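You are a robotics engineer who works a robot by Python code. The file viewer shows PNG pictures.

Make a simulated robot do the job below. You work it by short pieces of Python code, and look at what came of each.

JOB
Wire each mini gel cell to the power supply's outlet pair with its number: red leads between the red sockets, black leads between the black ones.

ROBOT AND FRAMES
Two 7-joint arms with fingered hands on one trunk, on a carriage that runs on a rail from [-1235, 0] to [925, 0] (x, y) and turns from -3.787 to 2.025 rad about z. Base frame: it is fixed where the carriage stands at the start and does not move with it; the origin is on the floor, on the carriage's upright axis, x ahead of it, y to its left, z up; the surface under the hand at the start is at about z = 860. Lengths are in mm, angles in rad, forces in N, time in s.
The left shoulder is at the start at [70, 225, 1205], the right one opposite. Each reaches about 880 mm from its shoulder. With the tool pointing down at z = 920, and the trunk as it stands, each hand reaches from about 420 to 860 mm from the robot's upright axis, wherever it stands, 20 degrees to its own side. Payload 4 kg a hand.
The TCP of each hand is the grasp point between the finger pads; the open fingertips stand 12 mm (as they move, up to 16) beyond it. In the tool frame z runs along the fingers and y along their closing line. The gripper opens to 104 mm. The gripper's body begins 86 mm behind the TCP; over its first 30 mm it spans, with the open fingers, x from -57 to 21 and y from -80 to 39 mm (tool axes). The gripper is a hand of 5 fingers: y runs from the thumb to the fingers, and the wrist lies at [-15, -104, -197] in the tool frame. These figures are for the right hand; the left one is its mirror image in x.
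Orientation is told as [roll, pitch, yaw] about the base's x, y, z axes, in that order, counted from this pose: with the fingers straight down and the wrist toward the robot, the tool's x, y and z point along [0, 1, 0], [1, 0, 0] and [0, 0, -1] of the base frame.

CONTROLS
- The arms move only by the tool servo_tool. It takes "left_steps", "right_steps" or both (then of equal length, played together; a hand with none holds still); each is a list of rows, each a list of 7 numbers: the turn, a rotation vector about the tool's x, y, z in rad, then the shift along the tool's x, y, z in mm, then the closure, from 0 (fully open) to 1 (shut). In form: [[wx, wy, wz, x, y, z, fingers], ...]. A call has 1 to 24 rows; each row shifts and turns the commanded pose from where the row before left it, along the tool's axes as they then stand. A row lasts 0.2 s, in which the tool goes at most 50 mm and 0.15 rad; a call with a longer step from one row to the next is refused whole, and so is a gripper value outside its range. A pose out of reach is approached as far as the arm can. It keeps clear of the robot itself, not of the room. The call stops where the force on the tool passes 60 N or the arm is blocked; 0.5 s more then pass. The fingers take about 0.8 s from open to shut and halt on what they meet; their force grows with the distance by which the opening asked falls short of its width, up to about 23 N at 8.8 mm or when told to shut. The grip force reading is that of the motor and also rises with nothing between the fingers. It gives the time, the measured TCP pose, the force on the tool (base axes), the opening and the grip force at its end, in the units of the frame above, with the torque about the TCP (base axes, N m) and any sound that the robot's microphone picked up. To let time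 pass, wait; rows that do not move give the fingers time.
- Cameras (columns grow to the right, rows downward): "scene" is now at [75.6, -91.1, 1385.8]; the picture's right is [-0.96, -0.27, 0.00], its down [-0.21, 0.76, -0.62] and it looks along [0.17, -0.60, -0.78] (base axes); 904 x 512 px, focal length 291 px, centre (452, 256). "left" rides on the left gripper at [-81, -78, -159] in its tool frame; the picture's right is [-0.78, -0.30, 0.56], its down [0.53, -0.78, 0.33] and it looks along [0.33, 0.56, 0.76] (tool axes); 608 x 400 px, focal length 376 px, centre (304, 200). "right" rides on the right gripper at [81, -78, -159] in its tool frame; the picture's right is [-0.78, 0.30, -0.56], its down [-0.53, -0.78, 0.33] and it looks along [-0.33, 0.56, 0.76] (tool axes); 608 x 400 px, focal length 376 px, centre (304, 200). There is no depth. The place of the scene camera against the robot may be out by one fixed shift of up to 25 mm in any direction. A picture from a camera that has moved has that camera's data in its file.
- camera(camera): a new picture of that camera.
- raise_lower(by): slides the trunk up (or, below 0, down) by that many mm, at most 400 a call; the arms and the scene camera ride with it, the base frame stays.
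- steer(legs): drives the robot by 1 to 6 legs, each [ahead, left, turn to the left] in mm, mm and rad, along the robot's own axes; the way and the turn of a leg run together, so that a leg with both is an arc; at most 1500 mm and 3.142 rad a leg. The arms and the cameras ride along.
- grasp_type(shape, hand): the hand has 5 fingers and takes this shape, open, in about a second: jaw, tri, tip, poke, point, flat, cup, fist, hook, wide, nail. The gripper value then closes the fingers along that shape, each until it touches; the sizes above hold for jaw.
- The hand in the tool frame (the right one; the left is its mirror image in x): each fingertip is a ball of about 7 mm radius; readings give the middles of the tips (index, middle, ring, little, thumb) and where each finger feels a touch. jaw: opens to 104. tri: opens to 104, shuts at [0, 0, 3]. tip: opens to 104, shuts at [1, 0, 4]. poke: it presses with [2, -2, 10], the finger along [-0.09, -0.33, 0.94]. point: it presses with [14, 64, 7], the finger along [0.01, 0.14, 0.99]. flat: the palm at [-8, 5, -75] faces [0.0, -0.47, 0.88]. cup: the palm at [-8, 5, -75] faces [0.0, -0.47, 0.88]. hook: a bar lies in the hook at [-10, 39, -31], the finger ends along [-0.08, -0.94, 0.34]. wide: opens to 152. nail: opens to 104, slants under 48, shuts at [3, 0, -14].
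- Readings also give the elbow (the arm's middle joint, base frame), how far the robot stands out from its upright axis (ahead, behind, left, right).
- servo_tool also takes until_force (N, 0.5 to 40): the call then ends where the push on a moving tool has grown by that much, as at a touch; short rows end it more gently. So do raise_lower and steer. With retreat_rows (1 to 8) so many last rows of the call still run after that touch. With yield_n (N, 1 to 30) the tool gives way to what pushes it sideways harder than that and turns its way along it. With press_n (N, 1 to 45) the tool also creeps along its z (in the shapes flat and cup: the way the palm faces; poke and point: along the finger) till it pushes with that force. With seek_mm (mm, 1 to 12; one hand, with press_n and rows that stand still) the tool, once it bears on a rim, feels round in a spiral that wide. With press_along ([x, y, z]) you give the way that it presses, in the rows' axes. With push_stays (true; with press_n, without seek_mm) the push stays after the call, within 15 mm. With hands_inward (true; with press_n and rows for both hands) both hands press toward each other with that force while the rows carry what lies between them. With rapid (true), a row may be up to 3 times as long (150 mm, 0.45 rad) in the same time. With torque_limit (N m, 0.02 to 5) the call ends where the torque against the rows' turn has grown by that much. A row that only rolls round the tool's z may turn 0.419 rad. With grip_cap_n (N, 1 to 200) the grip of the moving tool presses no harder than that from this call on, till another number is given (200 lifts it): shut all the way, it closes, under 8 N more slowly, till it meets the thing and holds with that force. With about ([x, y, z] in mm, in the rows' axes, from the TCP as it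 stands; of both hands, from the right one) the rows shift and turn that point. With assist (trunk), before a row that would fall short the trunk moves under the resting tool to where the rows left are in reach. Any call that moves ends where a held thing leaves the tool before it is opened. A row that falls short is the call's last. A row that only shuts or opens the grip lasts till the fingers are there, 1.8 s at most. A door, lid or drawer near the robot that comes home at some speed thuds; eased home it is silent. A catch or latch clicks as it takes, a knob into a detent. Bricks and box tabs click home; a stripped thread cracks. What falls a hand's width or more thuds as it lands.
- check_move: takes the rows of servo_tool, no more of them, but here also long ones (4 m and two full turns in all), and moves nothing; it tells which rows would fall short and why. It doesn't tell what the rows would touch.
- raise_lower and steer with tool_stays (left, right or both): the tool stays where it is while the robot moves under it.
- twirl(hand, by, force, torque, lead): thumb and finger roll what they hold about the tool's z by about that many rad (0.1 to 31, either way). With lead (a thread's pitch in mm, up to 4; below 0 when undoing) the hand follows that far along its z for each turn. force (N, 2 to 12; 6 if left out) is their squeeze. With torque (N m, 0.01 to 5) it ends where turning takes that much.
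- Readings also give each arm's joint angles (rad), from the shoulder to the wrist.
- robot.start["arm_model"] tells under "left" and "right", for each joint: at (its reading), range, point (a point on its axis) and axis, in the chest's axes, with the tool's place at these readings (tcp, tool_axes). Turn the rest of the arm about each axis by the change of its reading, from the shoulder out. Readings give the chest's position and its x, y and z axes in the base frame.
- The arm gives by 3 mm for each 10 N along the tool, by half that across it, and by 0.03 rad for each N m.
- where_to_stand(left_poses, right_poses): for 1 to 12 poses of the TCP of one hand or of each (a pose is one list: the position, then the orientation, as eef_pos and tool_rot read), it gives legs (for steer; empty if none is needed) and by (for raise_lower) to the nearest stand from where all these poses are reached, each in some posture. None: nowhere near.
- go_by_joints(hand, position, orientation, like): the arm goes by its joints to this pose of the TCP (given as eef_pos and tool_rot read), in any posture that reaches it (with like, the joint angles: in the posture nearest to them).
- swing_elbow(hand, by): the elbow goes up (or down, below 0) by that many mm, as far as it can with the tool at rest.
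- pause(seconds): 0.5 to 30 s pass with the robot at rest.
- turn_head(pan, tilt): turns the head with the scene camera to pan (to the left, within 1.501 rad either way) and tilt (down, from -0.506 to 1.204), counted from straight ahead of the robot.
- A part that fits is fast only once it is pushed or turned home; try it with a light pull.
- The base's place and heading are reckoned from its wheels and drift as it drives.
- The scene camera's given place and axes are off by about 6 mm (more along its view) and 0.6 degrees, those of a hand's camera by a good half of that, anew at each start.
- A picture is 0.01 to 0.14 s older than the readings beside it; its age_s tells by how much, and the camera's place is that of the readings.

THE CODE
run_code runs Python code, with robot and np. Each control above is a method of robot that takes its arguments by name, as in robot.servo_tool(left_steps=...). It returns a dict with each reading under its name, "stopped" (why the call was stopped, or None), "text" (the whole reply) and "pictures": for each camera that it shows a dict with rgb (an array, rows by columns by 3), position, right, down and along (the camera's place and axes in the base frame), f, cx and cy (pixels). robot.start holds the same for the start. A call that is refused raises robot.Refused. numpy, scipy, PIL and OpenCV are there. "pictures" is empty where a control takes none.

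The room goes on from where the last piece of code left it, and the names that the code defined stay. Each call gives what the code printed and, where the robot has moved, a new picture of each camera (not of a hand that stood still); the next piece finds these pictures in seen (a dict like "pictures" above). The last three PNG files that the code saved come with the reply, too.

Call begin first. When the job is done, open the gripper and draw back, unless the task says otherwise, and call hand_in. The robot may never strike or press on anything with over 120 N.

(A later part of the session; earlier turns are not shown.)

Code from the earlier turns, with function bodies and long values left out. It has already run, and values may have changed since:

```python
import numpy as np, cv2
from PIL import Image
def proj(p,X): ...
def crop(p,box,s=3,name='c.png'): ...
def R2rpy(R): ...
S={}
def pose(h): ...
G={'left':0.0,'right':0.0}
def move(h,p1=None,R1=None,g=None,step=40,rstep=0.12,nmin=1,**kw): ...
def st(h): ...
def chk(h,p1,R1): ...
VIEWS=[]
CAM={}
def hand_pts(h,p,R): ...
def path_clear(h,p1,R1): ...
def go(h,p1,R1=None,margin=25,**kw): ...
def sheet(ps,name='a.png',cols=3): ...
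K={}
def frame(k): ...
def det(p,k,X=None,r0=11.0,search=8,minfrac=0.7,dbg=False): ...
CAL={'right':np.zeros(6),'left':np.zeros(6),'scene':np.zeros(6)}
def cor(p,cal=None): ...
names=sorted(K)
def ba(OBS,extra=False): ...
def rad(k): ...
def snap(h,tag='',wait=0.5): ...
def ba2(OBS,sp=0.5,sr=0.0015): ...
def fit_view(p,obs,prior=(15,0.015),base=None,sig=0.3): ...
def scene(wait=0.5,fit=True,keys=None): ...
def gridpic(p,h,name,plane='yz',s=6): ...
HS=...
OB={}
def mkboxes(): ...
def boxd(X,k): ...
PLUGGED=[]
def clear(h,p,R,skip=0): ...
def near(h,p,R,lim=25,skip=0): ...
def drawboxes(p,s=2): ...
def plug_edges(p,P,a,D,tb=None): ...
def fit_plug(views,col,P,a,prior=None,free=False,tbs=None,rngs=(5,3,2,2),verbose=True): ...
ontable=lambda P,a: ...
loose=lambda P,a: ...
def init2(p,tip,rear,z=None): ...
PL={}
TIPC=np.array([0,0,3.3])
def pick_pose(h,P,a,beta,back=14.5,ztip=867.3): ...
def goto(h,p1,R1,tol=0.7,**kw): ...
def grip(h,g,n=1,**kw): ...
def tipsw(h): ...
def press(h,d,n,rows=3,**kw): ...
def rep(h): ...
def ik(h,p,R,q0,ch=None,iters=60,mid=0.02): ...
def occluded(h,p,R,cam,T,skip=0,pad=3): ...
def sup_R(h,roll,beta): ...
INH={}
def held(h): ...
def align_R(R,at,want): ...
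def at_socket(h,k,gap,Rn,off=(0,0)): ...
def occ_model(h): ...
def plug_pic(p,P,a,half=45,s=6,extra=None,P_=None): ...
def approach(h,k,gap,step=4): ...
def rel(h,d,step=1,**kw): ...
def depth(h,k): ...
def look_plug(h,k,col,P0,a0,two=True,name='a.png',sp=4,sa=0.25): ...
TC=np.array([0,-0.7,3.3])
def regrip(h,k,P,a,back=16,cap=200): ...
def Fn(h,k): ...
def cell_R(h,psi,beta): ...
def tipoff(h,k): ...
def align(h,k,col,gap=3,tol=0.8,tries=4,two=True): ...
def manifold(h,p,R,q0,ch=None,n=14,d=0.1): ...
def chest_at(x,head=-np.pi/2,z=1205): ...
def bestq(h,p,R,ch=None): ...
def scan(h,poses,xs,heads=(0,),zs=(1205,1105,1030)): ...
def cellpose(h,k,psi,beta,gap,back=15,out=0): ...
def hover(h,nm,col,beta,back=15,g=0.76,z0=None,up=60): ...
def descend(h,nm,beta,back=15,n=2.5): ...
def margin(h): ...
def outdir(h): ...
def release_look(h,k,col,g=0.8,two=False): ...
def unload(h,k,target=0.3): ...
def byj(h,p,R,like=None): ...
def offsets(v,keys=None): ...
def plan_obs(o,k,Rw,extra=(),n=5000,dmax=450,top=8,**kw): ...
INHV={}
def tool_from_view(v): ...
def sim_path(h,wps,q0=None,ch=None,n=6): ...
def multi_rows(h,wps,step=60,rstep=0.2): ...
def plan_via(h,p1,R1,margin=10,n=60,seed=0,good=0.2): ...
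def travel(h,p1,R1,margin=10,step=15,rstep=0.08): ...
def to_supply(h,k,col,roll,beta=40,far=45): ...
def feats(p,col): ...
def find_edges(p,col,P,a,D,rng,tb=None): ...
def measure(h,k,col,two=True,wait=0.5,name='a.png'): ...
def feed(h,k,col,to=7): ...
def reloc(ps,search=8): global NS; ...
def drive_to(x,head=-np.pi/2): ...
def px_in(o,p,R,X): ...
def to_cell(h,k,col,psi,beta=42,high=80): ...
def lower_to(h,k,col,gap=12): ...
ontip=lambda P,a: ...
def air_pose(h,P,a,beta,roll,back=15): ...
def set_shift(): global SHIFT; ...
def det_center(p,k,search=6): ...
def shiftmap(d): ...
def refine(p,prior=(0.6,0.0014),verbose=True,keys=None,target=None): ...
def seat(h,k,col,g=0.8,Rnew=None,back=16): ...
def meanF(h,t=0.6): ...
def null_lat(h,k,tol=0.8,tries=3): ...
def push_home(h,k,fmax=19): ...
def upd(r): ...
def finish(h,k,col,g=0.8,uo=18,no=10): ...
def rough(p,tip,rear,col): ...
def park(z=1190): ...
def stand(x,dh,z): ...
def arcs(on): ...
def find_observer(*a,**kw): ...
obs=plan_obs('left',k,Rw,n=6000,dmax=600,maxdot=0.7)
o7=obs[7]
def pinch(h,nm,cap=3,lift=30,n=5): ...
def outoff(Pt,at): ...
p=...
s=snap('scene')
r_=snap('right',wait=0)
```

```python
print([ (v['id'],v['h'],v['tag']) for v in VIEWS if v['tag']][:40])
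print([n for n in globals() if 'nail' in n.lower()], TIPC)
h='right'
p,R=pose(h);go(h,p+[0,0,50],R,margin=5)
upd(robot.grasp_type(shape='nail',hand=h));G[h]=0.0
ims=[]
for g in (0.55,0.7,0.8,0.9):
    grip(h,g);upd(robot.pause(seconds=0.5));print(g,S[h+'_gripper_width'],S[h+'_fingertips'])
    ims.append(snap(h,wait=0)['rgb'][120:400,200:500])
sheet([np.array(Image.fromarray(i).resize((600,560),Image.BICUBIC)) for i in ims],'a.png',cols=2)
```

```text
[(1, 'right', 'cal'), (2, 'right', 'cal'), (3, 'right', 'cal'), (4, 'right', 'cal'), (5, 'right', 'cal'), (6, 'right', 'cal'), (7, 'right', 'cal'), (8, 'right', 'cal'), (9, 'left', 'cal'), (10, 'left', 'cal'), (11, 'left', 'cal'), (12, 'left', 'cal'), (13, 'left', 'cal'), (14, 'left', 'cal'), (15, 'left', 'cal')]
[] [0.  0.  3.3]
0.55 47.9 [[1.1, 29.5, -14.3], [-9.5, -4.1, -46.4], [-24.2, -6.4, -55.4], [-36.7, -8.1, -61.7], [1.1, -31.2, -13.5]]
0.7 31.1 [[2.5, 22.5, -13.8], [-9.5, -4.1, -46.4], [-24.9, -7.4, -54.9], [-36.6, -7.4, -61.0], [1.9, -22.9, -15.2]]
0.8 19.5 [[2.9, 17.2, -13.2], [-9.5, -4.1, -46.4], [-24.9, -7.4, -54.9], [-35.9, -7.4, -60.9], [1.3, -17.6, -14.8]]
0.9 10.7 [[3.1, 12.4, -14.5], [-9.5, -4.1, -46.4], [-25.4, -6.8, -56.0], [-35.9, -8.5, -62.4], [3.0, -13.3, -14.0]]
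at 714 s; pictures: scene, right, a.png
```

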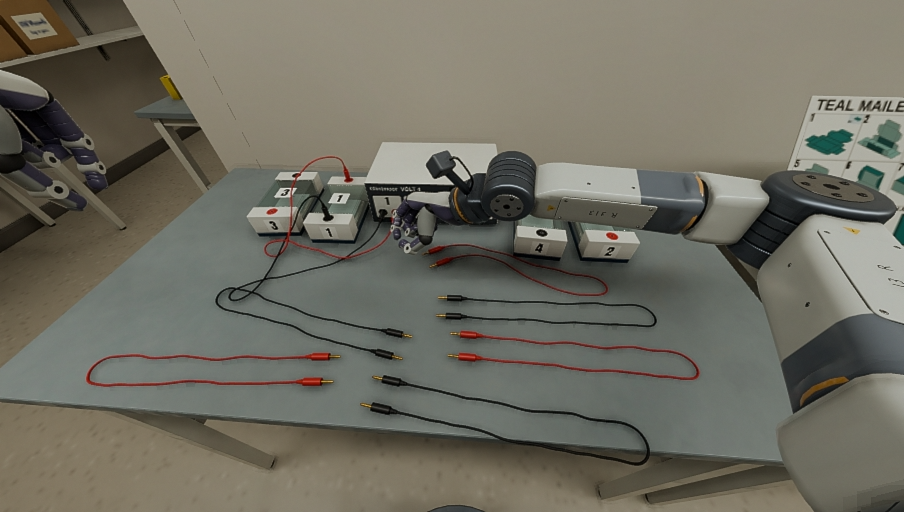

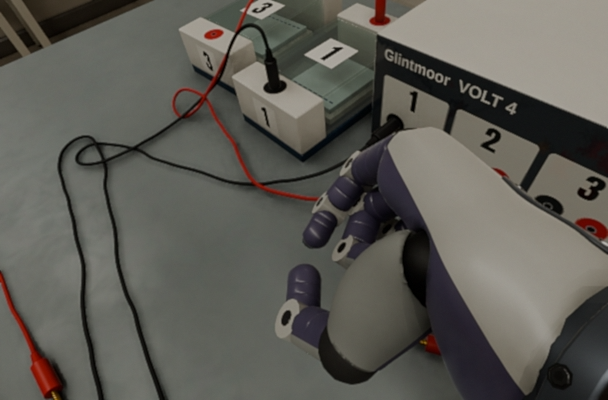

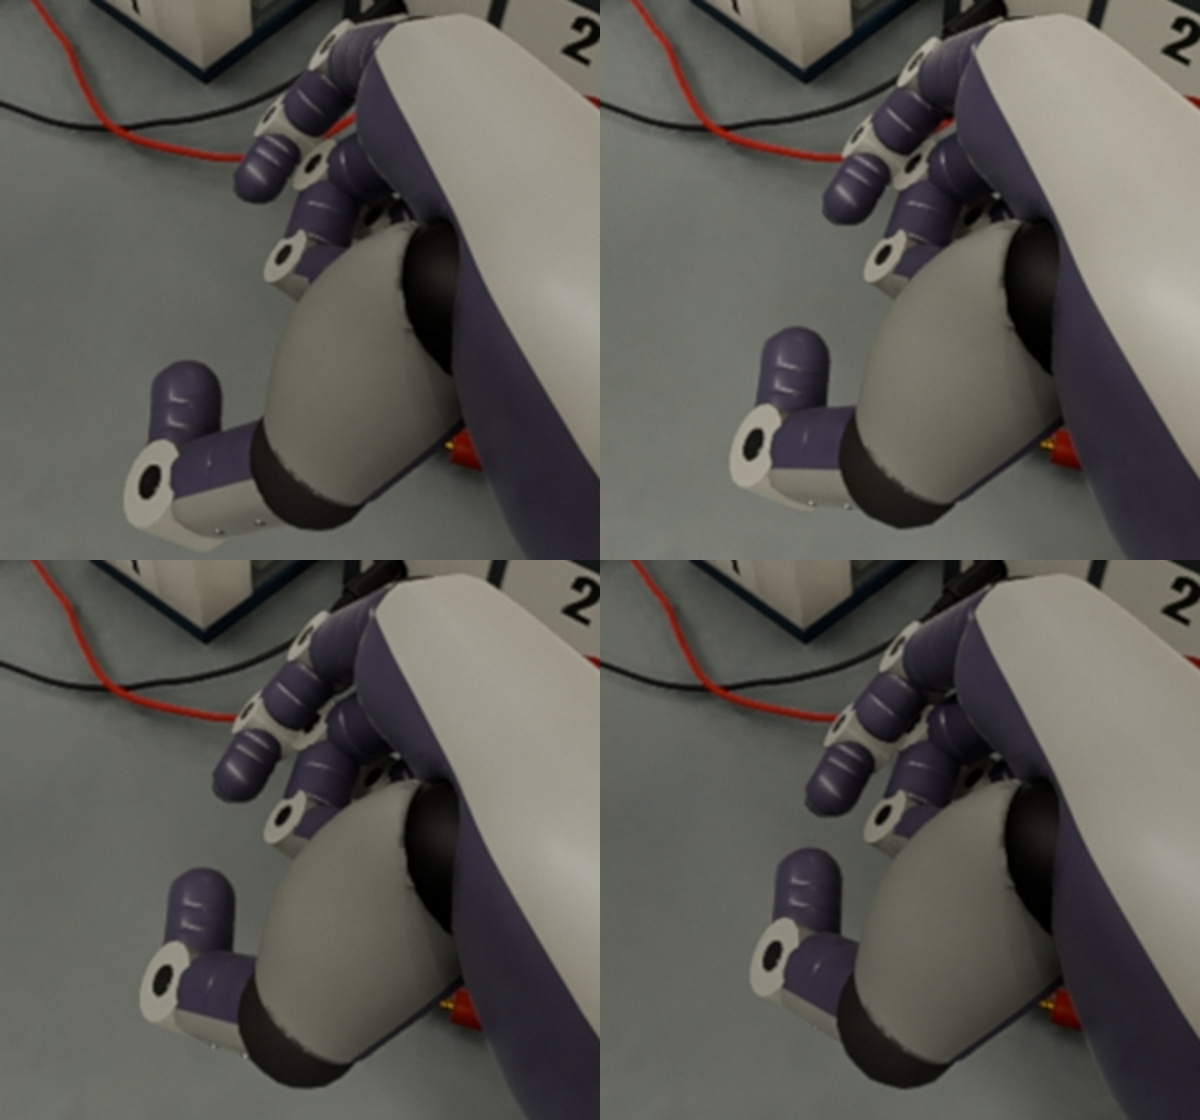

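```python
HS_TIP=HS.copy();TC_TIP=TC.copy();TIPC_TIP=TIPC.copy()
HS_NAIL=HS.copy()
HS_NAIL[0]=[2.5,14,-14,7];HS_NAIL[1]=[2,-14,-14.5,8]
HS_NAIL[2]=[5,28,-23,8];HS_NAIL[3]=[8,37,-32,8];HS_NAIL[4]=[10,42,-44,9];HS_NAIL[5]=[12,40,-60,9]
HS_NAIL[7]=[1,-33,-18,9.5];HS_NAIL[8]=[1,-35,-35,10];HS_NAIL[9]=[1,-36,-52,13]
def model(shape):
    global HS,TC,TIPC
    if shape=='nail':HS=HS_NAIL.copy();TC=np.array([2.5,-0.4,-14.2]);TIPC=np.array([2.3,-0.2,-14.2])
    else:HS=HS_TIP.copy();TC=TC_TIP.copy();TIPC=TIPC_TIP.copy()
model('nail')
h='right'
for b in (25,30,35):
    p1,R1=pick_pose(h,*PL['b'],b,back=15,ztip=868.5);c=cellpose(h,'C2R',15,b,11)
    print(b,near(h,p1,R1,skip=2),round(bestq(h,p1,R1)[0],2),near(h,*c,skip=2),round(bestq(h,*c)[0],2))
pl=hover(h,'b','R',30)
```

```text
25 {'table': (2, 7)} 0.68 {'c2': (19, 2)} 0.11
30 {'table': (2, 7)} 0.71 {'c2': (20, 2)} 0.14
35 {'table': (1, 7)} 0.73 {'c2': (21, 2)} 0.18
clear {'table': (3, 7)}
view 140 ['S2B', 'S2R', 'S4B'] d [ 0.1   0.91  0.06 -1.19  0.19  0.26] 0.04
plug [ 208.19 -569.04  865.79] [0.84 0.54 0.  ] edges 31 / 43 med 0.12 px
at 720 s; pictures: scene, right, h.png
```

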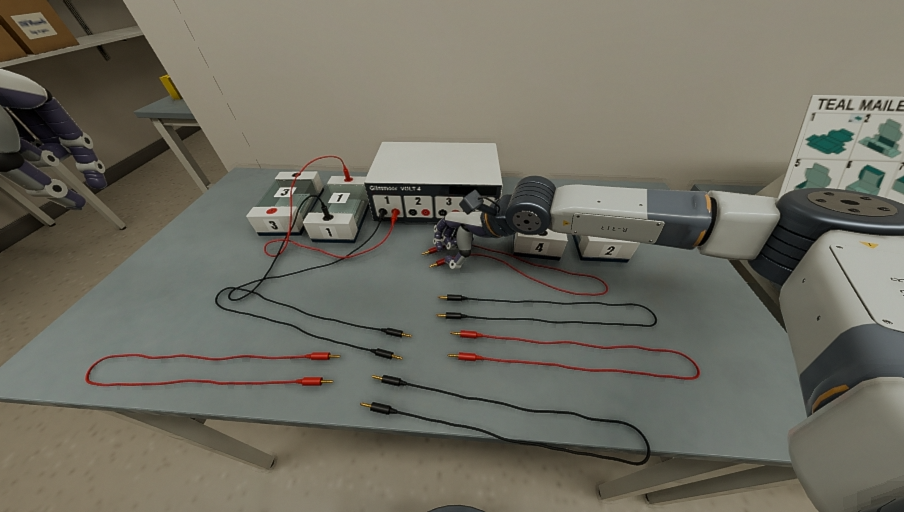

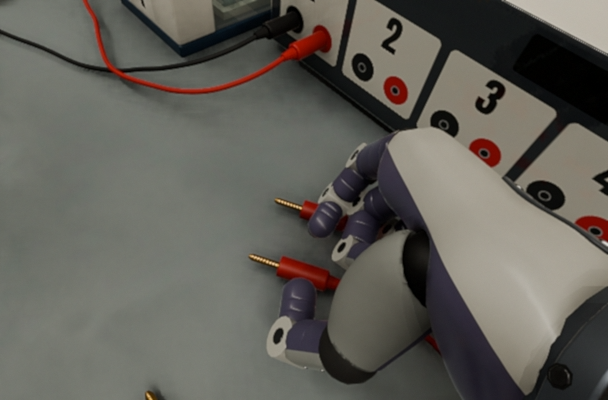

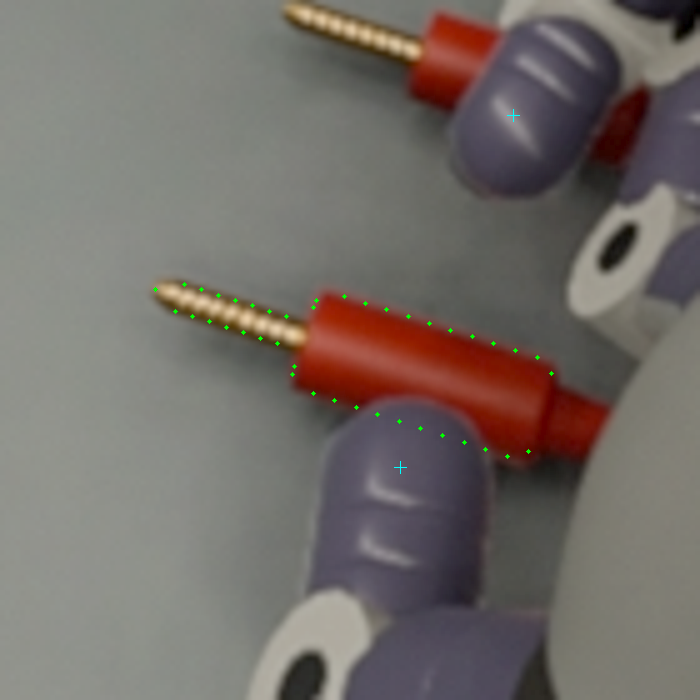

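```python
descend(h,'b',30,n=3)
print('tips z',[t[2] for t in tipsw(h)])
v0=snap(h,wait=0)
G[h]=1.0
press(h,[0,0,-1],3,rows=5,grip_cap_n=5);rep(h);print('tips z',[t[2] for t in tipsw(h)])
v1=snap(h,wait=0)
p,R=pose(h);P,a=PL['b'];INH[h]=(R.T@(P-p),R.T@a);INHV[h]=None;print(INH[h])
rel(h,[0,0,16],step=6);rep(h)
v2=snap(h)
sheet([np.array(Image.fromarray(v['rgb'][170:370,200:400]).resize((600,600),Image.BICUBIC)) for v in (v0,v1,v2)],'a.png',cols=3)
```

```text
right p [199.7, -574.2, 854.2] F [-0.5, 1.1, 4.0] w 25.3 gf 0.1 tips [1.8, 19.5, -14.2] [2.8, -20.8, -14.9] touch [[-1.8, 18.5, -7.7], None, None, None, [-2.2, -23.4, -6.9]]
want [ 199.96 -574.52  856.54]
tips z [np.float64(867.5286219265915), np.float64(868.314668099185)]
right p [199.8, -574.2, 853.7] F [1.0, -0.1, 3.5] w 6.3 gf 4.7 tips [4.0, 9.2, -13.2] [4.1, -13.8, -15.6] touch [[2.7, 4.4, -11.9], None, None, None, [2.9, -8.4, -13.4]]
tips z [np.float64(867.1757498615603), np.float64(869.1623741961828)]
(array([14.59,  0.26, -5.49]), array([0.86, 0.  , 0.5 ]))
right p [200.4, -574.1, 868.6] F [0.2, -0.6, -0.3] w 6.3 gf 2.9 tips [4.0, 9.2, -13.2] [4.1, -13.8, -15.6] touch [[3.0, 3.9, -12.4], None, None, None, [3.7, -7.4, -14.2]]
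at 728 s; pictures: scene, right, a.png
```

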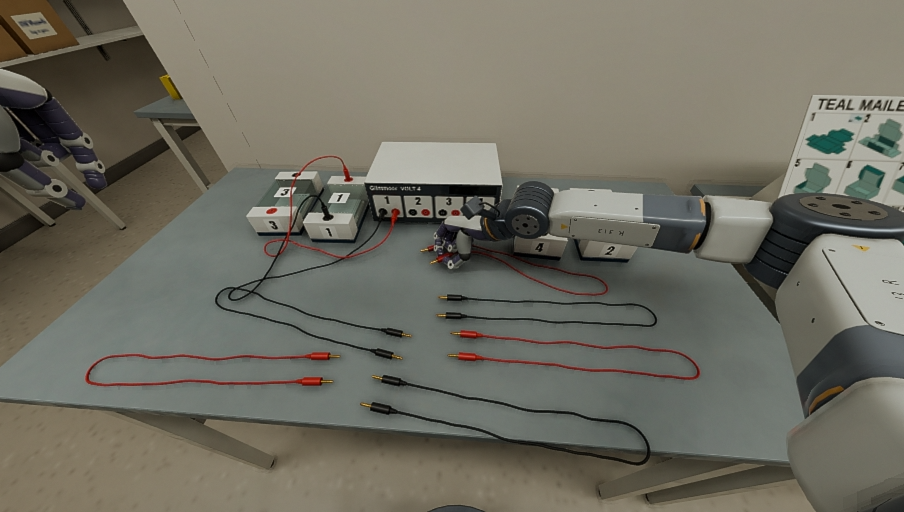

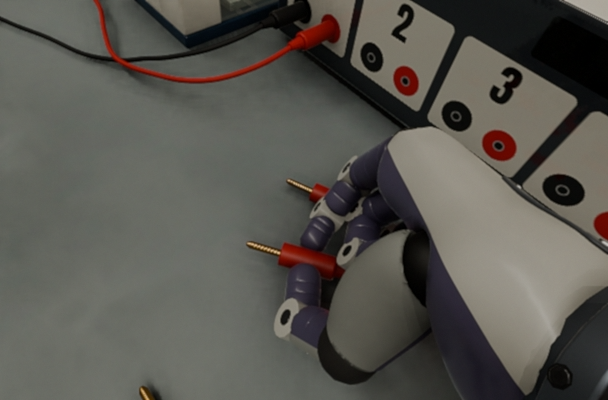

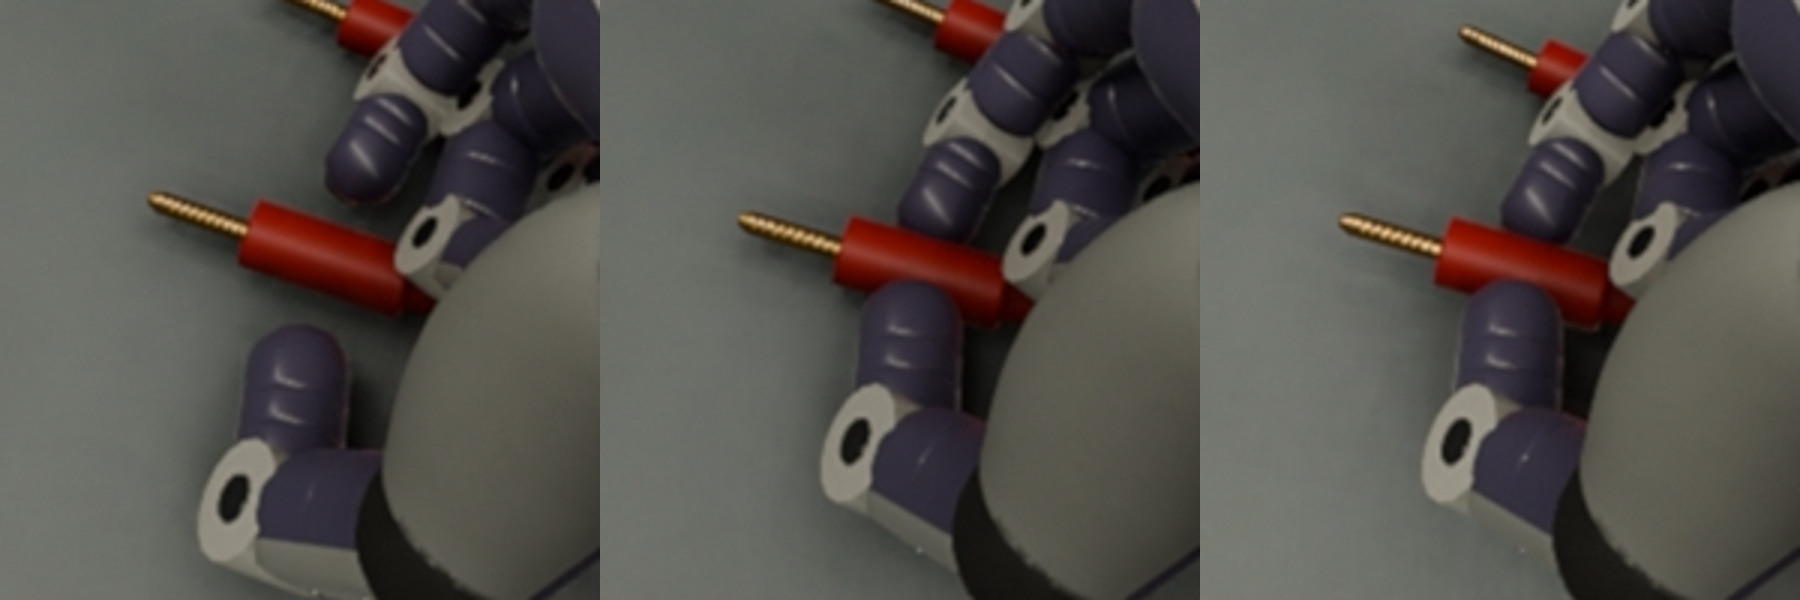

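```python
rel(h,[0,0,-9],step=5)
grip(h,1.0,3,grip_cap_n=9);upd(robot.pause(seconds=1));rep(h)
v3=snap(h)
upd(robot.pause(seconds=2));rep(h)
v4=snap(h)
sheet([np.array(Image.fromarray(v['rgb'][170:370,200:400]).resize((600,600),Image.BICUBIC)) for v in (v2,v3,v4)],'a.png',cols=3)
```

```text
right p [200.4, -573.8, 859.7] F [0.3, -0.1, 0.5] w 6.3 gf 4.6 tips [4.0, 9.2, -13.2] [4.1, -13.8, -15.6] touch [[3.6, 3.6, -11.6], None, None, None, [3.2, -6.6, -14.3]]
right p [200.4, -573.8, 859.7] F [-0.2, -0.1, 0.3] w 6.3 gf 4.4 tips [4.0, 9.2, -13.2] [4.1, -13.8, -15.6] touch [[2.9, 3.8, -12.0], None, None, None, [3.1, -6.8, -13.9]]
at 734 s; pictures: scene, right, a.png
```

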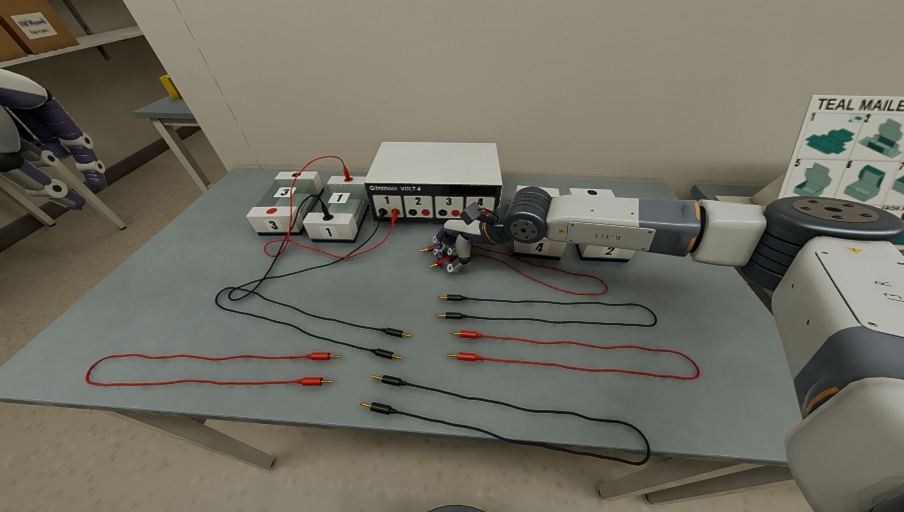

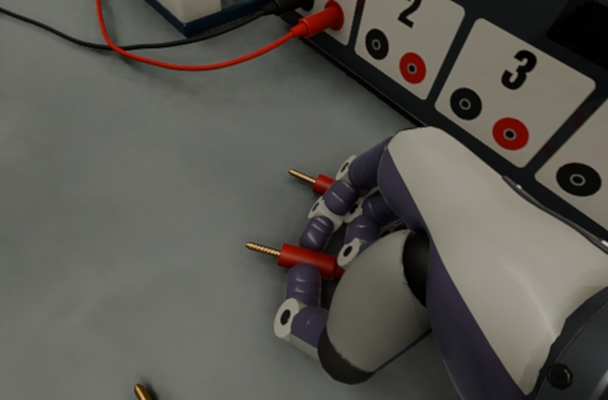

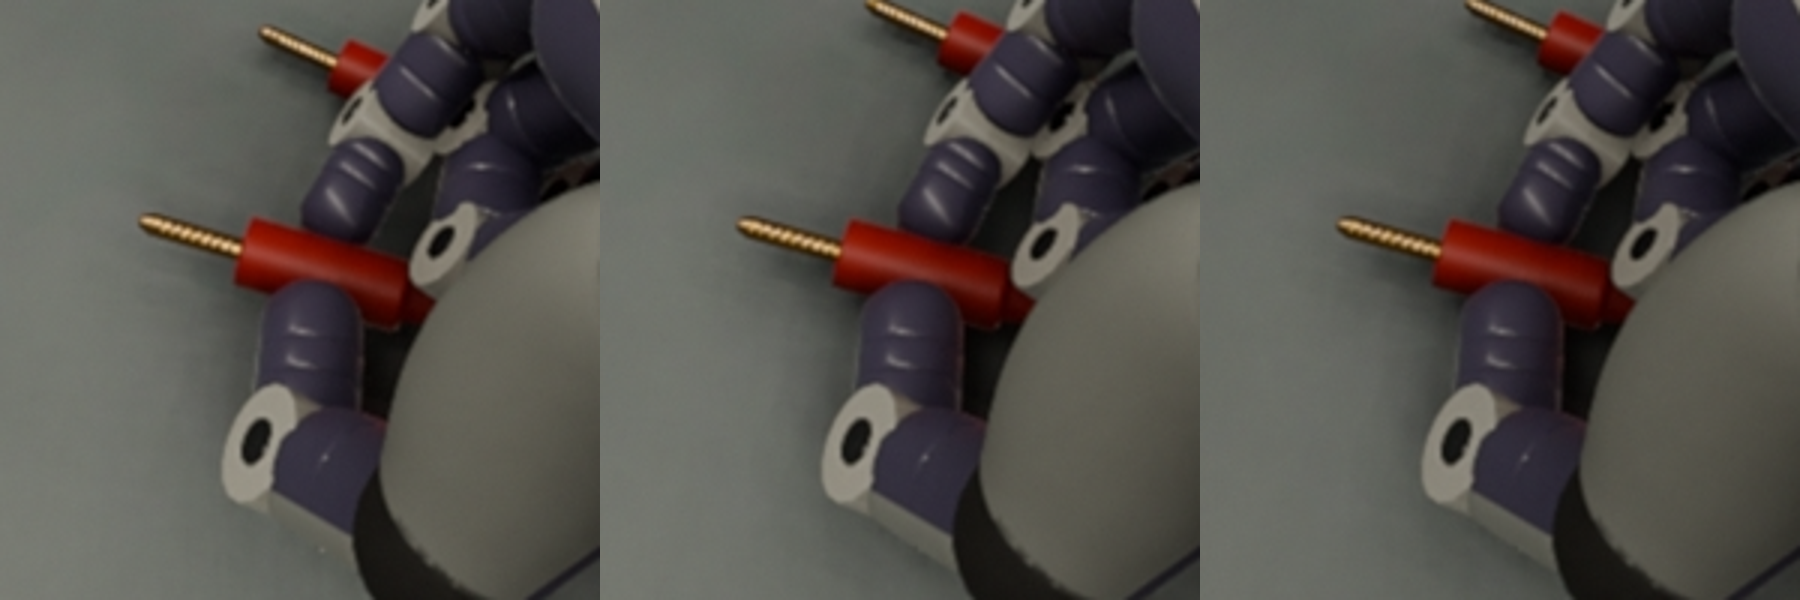

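```python
Pt,at=INH[h];Pt[1]=-1.8;INH[h]=(Pt,at);print(outoff(Pt,at))
k='C2R';CUR={'k':k}
rel(h,[0,25,70],step=10);rep(h)
p1,R1=at_socket(h,k,35,cell_R(h,15,30));print(p1,R2rpy(R1),near(h,p1,R1,lim=50))
v=plan_via(h,p1,R1,margin=25)
print(v and [(a,R2rpy(b)) for a,b in v], path_clear(h,p1,R1))
```

```text
1.444914202677664
right p [201.6, -547.1, 929.7] F [-0.4, 0.0, 0.1] w 6.3 gf 4.4 tips [4.0, 9.2, -13.2] [4.1, -13.8, -15.6] touch [[2.6, 4.2, -11.9], None, None, None, [2.4, -6.6, -14.2]]
[-157.85 -626.55  982.64] [-1.04  0.   -1.31] {}
path score 0.24 via []
[] (41, 'c4', 0, np.float64(0.46))
at 736 s; pictures: scene, right
```

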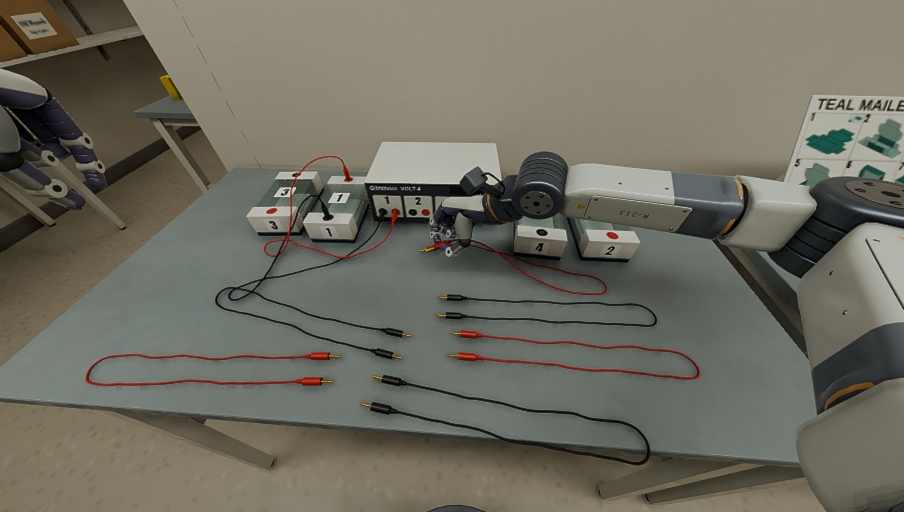

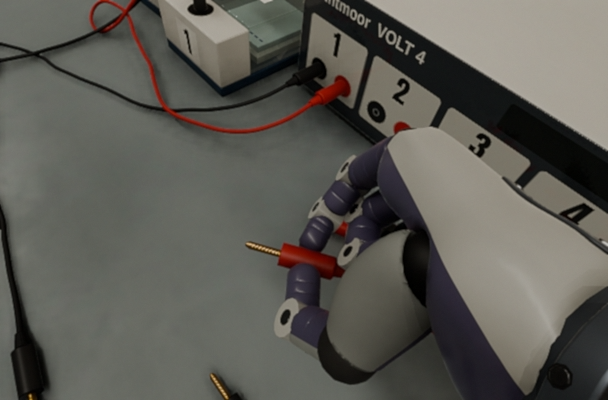

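```python
r=move(h,p1,R1,step=14,rstep=0.06);rep(h);st(h);print(margin(h))
measure(h,k,'R',two=False,name='c.png')
obs=plan_obs('left',k,pose(h)[1],n=4000,dmax=420,top=8)
```

```text
right p [-159.2, -626.2, 983.3] F [0.5, 0.1, 0.0] w 6.2 gf 4.4 tips [4.0, 9.2, -13.2] [4.1, -13.8, -15.6] touch [[2.9, 4.1, -11.9], None, None, None, [2.6, -6.9, -14.1]]
right [-159.2, -626.2, 983.3] [-1.047, 0.005, -1.317] F [0.5, 0.1, 0.0] w 6.2 gf 4.4 q [1.787, 1.192, -1.946, 2.136, -2.704, 1.738, -2.524] elb [-317.2, -363.0, 1156.3]
(np.float64(0.16), 5, np.float64(1.738))
view 146 ['C2B', 'C2R'] d [-0.76  2.24 -0.22 -2.03 -0.36  0.18] 0.03
plug [-149.51 -620.04  973.81] [ 0.06  0.09 -0.99] edges 28 / 45 med 0.13 px 
in hand [13.95 -2.68 -3.63] [ 0.9  -0.06  0.43] | tip off [-1.81  3.19] gap 36.1 tilt deg [3.36 5.01]
[4000 3379  695  233  233    0]
at 743 s; pictures: scene, right, c.png
```

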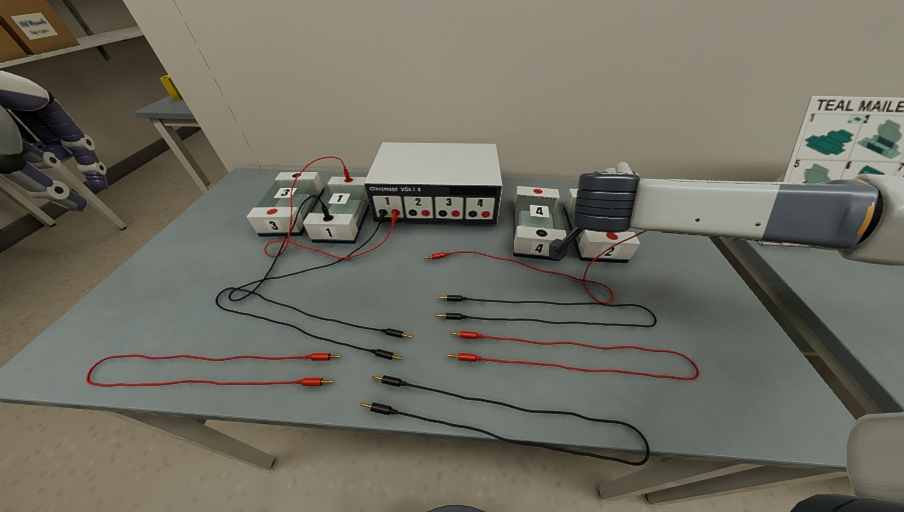

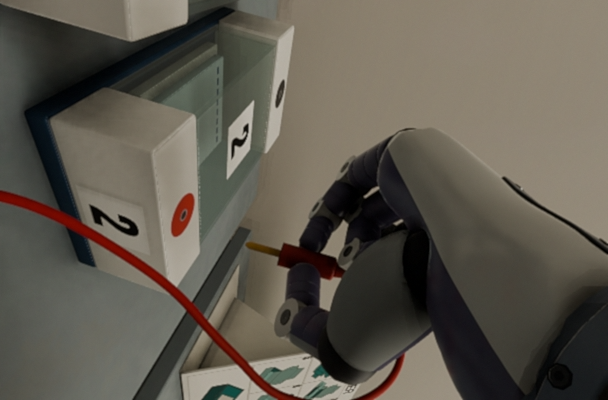

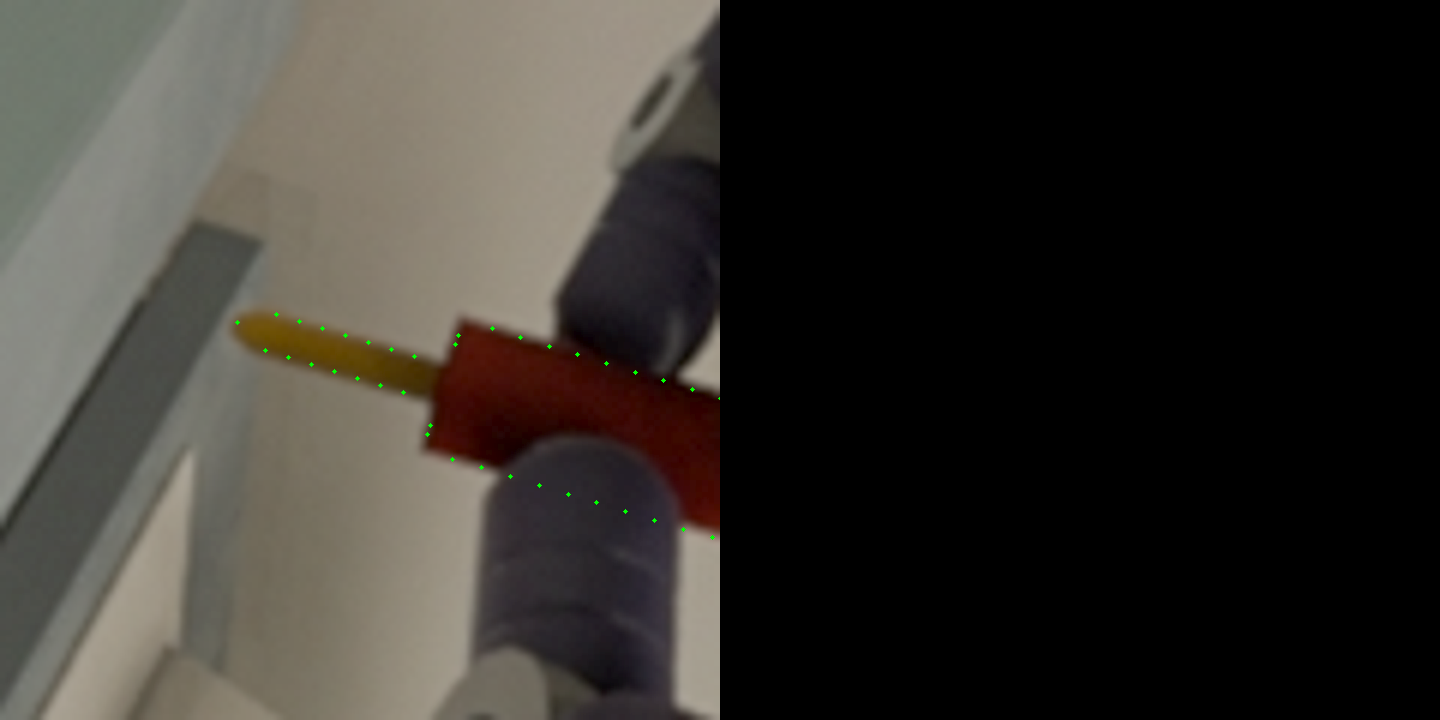

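```python
print(o7[1],R2rpy(o7[2]),chk('left',o7[1],o7[2])[:200],path_clear('left',o7[1],o7[2]))
```

```text
[ 119.74 -586.6  1030.03] [0.6  1.29 0.41] every row is in reach
left fingertips at the last pose, as now bent (base frame): [[120.0, -586.0, 1012.0], [166.0, -590.0, 1047.0], [174.0, -576.0, 1054.0], [183.0, -566.0, 1058.0], [112.0, -590.0, 1 (84, 'supply', 6, np.float64(1.0))
at 745 s; pictures: scene
```

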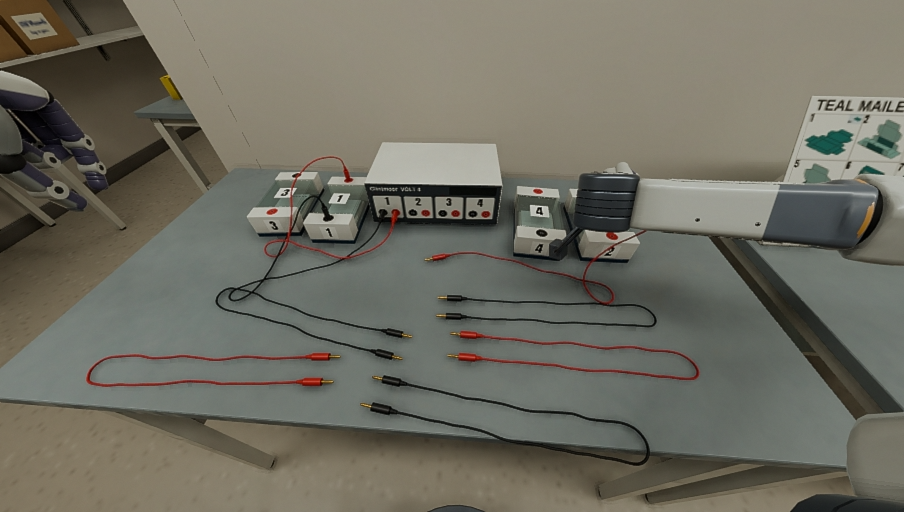

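```python
print(o7[3],o7[4]);cam=o7[1]+o7[2]@CAM['left'][0];print(cam,np.linalg.norm(cam-K[k]))
pw,Rw=at_socket(h,k,0,pose(h)[1])
print(occluded(h,pw,Rw,cam,K[k]+[0,0,8]), pw+Rw@CAM[h][0])
X=hand_pts('left',o7[1],o7[2]);Y=hand_pts(h,pw,Rw);print((np.linalg.norm(X[:,None]-Y[None],axis=2)-HS[:,3][:,None]-HS[:,3][None]).min())
r=go('left',o7[1],o7[2],margin=30,step=30);st('left')
p1,R1=at_socket(h,k,14,pose(h)[1]);go(h,p1,R1,margin=5,step=6)
measure(h,k,'R');rep(h)
```

```text
[-0.87  0.19 -0.46] [521.1  252.48]
[ 236.19 -706.7  1128.22] 444.1151406358208
True [  -3.73 -506.34  938.33]
111.8418702054827
left [121.5, -588.2, 1032.2] [0.6, 1.292, 0.401] F [0.2, 0.8, 1.1] w 22.8 gf 0.1 q [1.674, -0.096, -1.637, 0.695, -0.742, 1.52, -1.223] elb [415.6, -330.0, 1168.1]
(no landmarks in right view)
plug [-147.25 -622.51  949.94] [ 0.03 -0.02 -1.  ] edges 30 / 90 med 0.19 px 
in hand [13.86 -2.63 -3.58] [ 0.91 -0.04  0.41] | tip off [-0.02 -1.19] gap 12.2 tilt deg [ 1.85 -1.1 ]
right p [-157.1, -626.3, 961.5] F [-0.1, 0.3, -0.3] w 6.2 gf 4.2 tips [3.5, 8.1, -12.9] [4.1, -13.8, -15.6] touch [[3.2, 3.0, -11.6], None, None, None, [2.8, -6.9, -12.8]]
at 752 s; pictures: scene, right, left, a.png
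```

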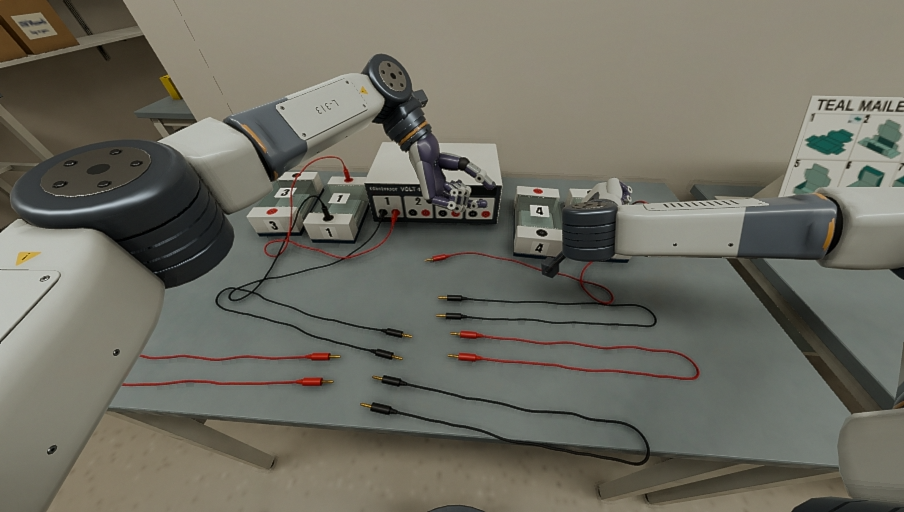

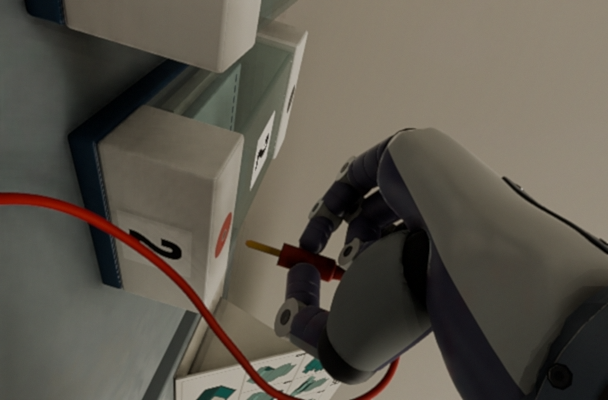

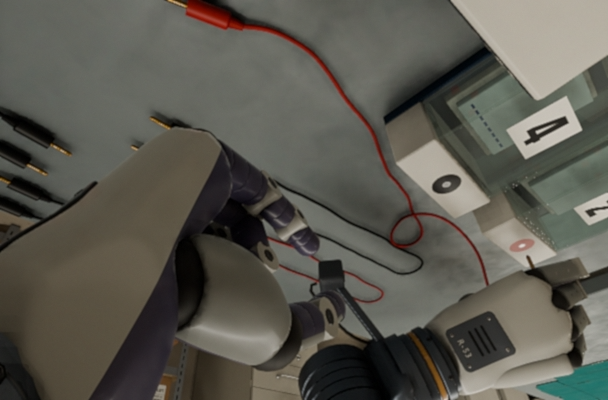

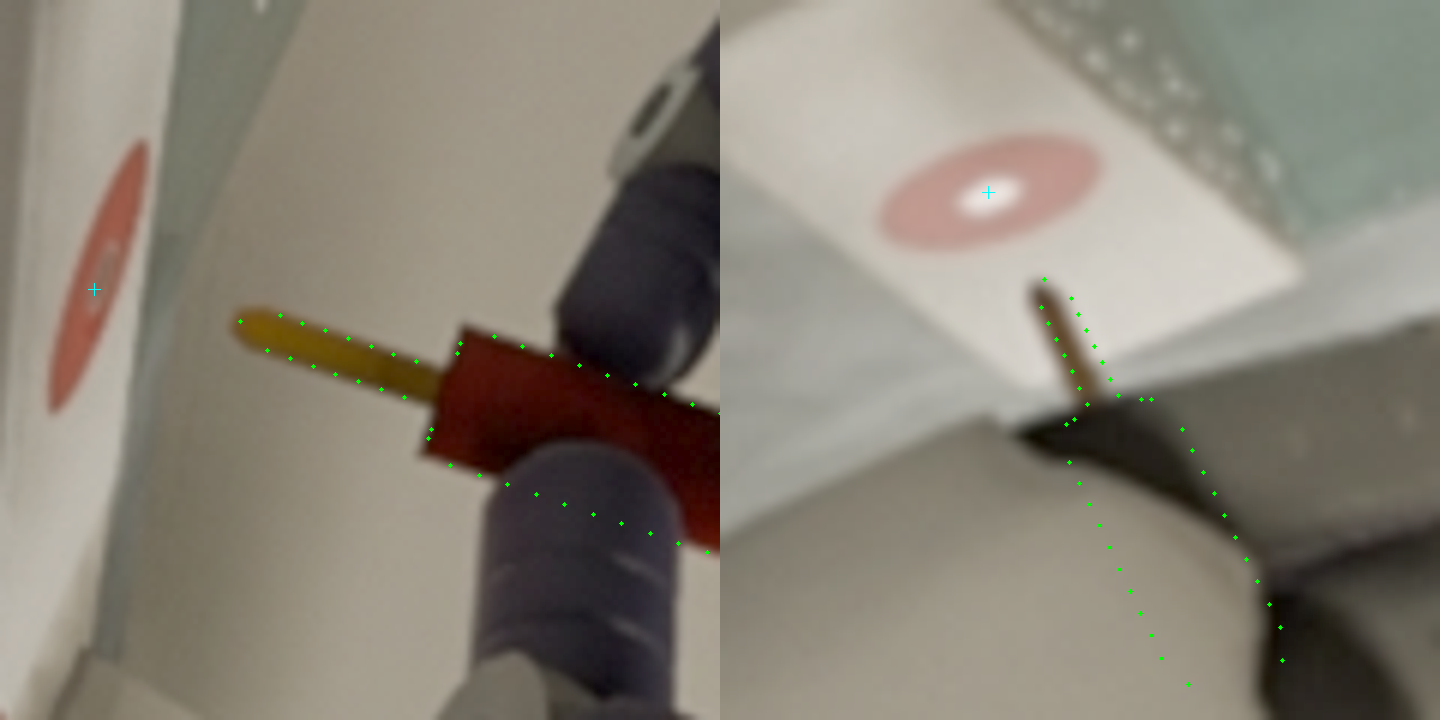

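```python
from scipy import ndimage as ndi
def det_blob(q,k,search=5):
    e1,e2,n=frame(k);t=np.linspace(0,2*np.pi,48,endpoint=False)
    if (q['position']-K[k])@n<4:return None
    ring=proj(q,K[k]+rad(k)*(np.cos(t)[:,None]*e1+np.sin(t)[:,None]*e2));c=proj(q,K[k])
    x0,y0=np.floor(ring.min(0)-search-3).astype(int);x1,y1=np.ceil(ring.max(0)+search+3).astype(int)
    if x0<0 or y0<0 or x1>q['rgb'].shape[1] or y1>q['rgb'].shape[0]:return None
    s=4;im=cv2.resize(q['rgb'][y0:y1,x0:x1].astype(np.float32),None,fx=s,fy=s,interpolation=cv2.INTER_CUBIC)
    f=(im[...,0]-im[...,1]) if k[-1]=='R' else -im.mean(2)
    m0=np.zeros(f.shape,np.uint8);cv2.fillPoly(m0,[np.round(((ring-[x0,y0])*s-0.5)*16).astype(np.int32)],1,shift=4);m0=m0>0
    hi=np.percentile(f[m0],70);rim=ndi.binary_dilation(m0,iterations=3*s)&~ndi.binary_dilation(m0,iterations=2*s);lo=np.median(f[rim])
    if hi-lo<15:return None
    L,nl=ndi.label(f>(hi+lo)/2)
    if not nl:return None
    j=np.argmax([(m0&(L==i+1)).sum() for i in range(nl)])+1;m=ndi.binary_fill_holes(L==j)
    d=(np.array(ndi.center_of_mass(m))-ndi.center_of_mass(m0))[::-1]/s
    ms=ndi.shift(m0.astype(float),d[::-1]*s,order=1)>0.5;iou=(ms&m).sum()/(ms|m).sum()
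    if iou<0.78 or np.linalg.norm(d)>search:return None
    return c+d,d,iou
def refine(p,prior=(0.6,0.0014),verbose=True,keys=None,target=None):
    p=VIEWS[p['id']];O=[];q=cor(p)
    for k in (keys or names):
        if k in PLUGGED:continue
        d=det(q,k,r0=rad(k),search=4.5)
        if d is None and k==CUR.get('k') and not CUR.get('in'):
            d=det_blob(q,k)
            if d is None:d=det_center(q,k,search=4.5)
        if d:O.append((k,d[0]))
    if not O:
        print('(no landmarks in',p['h'],'view)')
        return q
    cal,e=fit_view(p,O,prior=prior,sig=0.15)
    dd=(cal-CAL[p['h']])*[1,1,1,1000,1000,1000]
    if verbose or np.abs(dd[:3]).max()>2 or e>0.25:print('view',p['id'],[k for k,_ in O],'d',dd,round(e,2))
    return cor(p,cal)
for v in VIEWS[-2:]:print(v['h'],det_blob(cor(v),k),det(cor(v),k,r0=rad(k),search=4.5),offsets(cor(v)))
```

```text
right (array([223.63, 235.05]), array([ 0.89, -2.16]), np.float64(0.9672200042025636)) None {}
left (array([521.95, 245.55]), array([ 2.57, -0.42]), np.float64(0.9248266296809986)) (array([521.91, 245.55]), array([-1.32, -2.04]), np.float64(11.743274744690247), np.float64(0.08430135330396331)) {'C2R': [-1.3, -2.0], 'C4B': [-0.1, -1.9]}
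at 752 s; pictures: none, as the robot has not moved
```

```python
def measure(h,k,col,two=True,wait=0.5,name='a.png'):
    o='left' if h=='right' else 'right'
    vs=[refine(snap(h,wait=wait),verbose=False)]
    if two:vs.append(refine(snap(o,wait=0),verbose=False));vs[1]['pinonly']=True
    for v in vs:v['occ']=occ_model(h)
    if two:vs[1]['occ']=(vs[1]['occ'][0],vs[1]['occ'][1]*0.55)
    pv,Rv=tool_from_view(vs[0])
    if INHV.get(h) is not None: Pt,at=INHV[h];sp,sa=np.array([1.0,0.6,1.0]),np.array([0.05,0.03,0.05])
    else: Pt,at=INH[h];sp,sa=np.array([2.5,1.2,2.5]),np.array([0.15,0.08,0.15])
    P0,a0=pv+Rv@Pt,Rv@at
    prior=lambda P,a:np.r_[Rv.T@(P-P0)/sp,Rv.T@(a-a0)/sa]
    P,a=fit_plug(vs,col,P0,a0,prior,tbs=[np.r_[1.5,3,np.arange(4.5,26,2.5)]]*len(vs),rngs=(5,3,2,2))
    INHV[h]=(Rv.T@(P-pv),Rv.T@a)
    p,R=pose(h);INH[h]=(R.T@(P-p),R.T@a)
    e1,e2,n=frame(k);tip=P+a*18-K[k]
    print('in hand',*INHV[h],'| tip off',np.array([tip@e1,tip@e2]),'gap',round(tip@n,1),'tilt deg',np.degrees([a@e1,a@e2]))
    sheet([plug_pic(v,P+a*12,a,half=hf,s=s,extra=[K[k]],P_=P) for v,hf,s in zip(vs,(60,40),(6,9))],name,cols=2)
    return P,a
measure(h,k,'R',name='b.png')
print(align(h,k,'R'));rep(h)
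```

```text
plug [-147.82 -621.5   949.96] [ 0.03 -0.02 -1.  ] edges 43 / 90 med 0.2 px 
in hand [13.98 -2.75 -3.81] [ 0.91 -0.04  0.41] | tip off [-0.6  -0.18] gap 12.2 tilt deg [ 1.84 -1.07]
(no landmarks in right view)
plug [-148.41 -622.12  940.05] [ 0.21  0.13 -0.97] edges 31 / 90 med 0.2 px 
in hand [12.69 -2.38 -3.61] [ 0.97 -0.13  0.2 ] | tip off [2.01 1.81] gap 2.8 tilt deg [12.01  7.26]
(no landmarks in right view)
plug [-144.74 -622.16  944.73] [-0.03 -0.03 -1.  ] edges 30 / 90 med 0.2 px 
in hand [13.09 -2.41 -3.39] [ 0.96 -0.11  0.24] | tip off [ 1.29 -1.02] gap 7.0 tilt deg [-1.95 -1.65]
(no landmarks in right view)
plug [-147.25 -622.22  939.4 ] [-0.04 -0.03 -1.  ] edges 25 / 90 med 0.14 px 
in hand [12.94 -2.35 -3.31] [ 0.96 -0.1   0.25] | tip off [-1.25 -1.17] gap 1.6 tilt deg [-2.07 -1.94]
(no landmarks in right view)
plug [-143.64 -621.57  940.28] [ 0.   -0.06 -1.  ] edges 24 / 90 med 0.14 px 
in hand [13.38 -1.83 -3.53] [ 0.97 -0.07  0.22] | tip off [ 3.04 -1.08] gap 2.5 tilt deg [ 0.11 -3.69]
False
right p [-151.6, -622.9, 953.5] F [0.3, 0.4, 0.3] w 6.2 gf 4.1 tips [4.4, 8.2, -14.3] [3.6, -14.2, -15.0] touch [[3.1, 3.2, -11.2], None, None, None, [2.9, -7.3, -12.9]]
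at 760 s; pictures: scene, right, b.png, a.png
```

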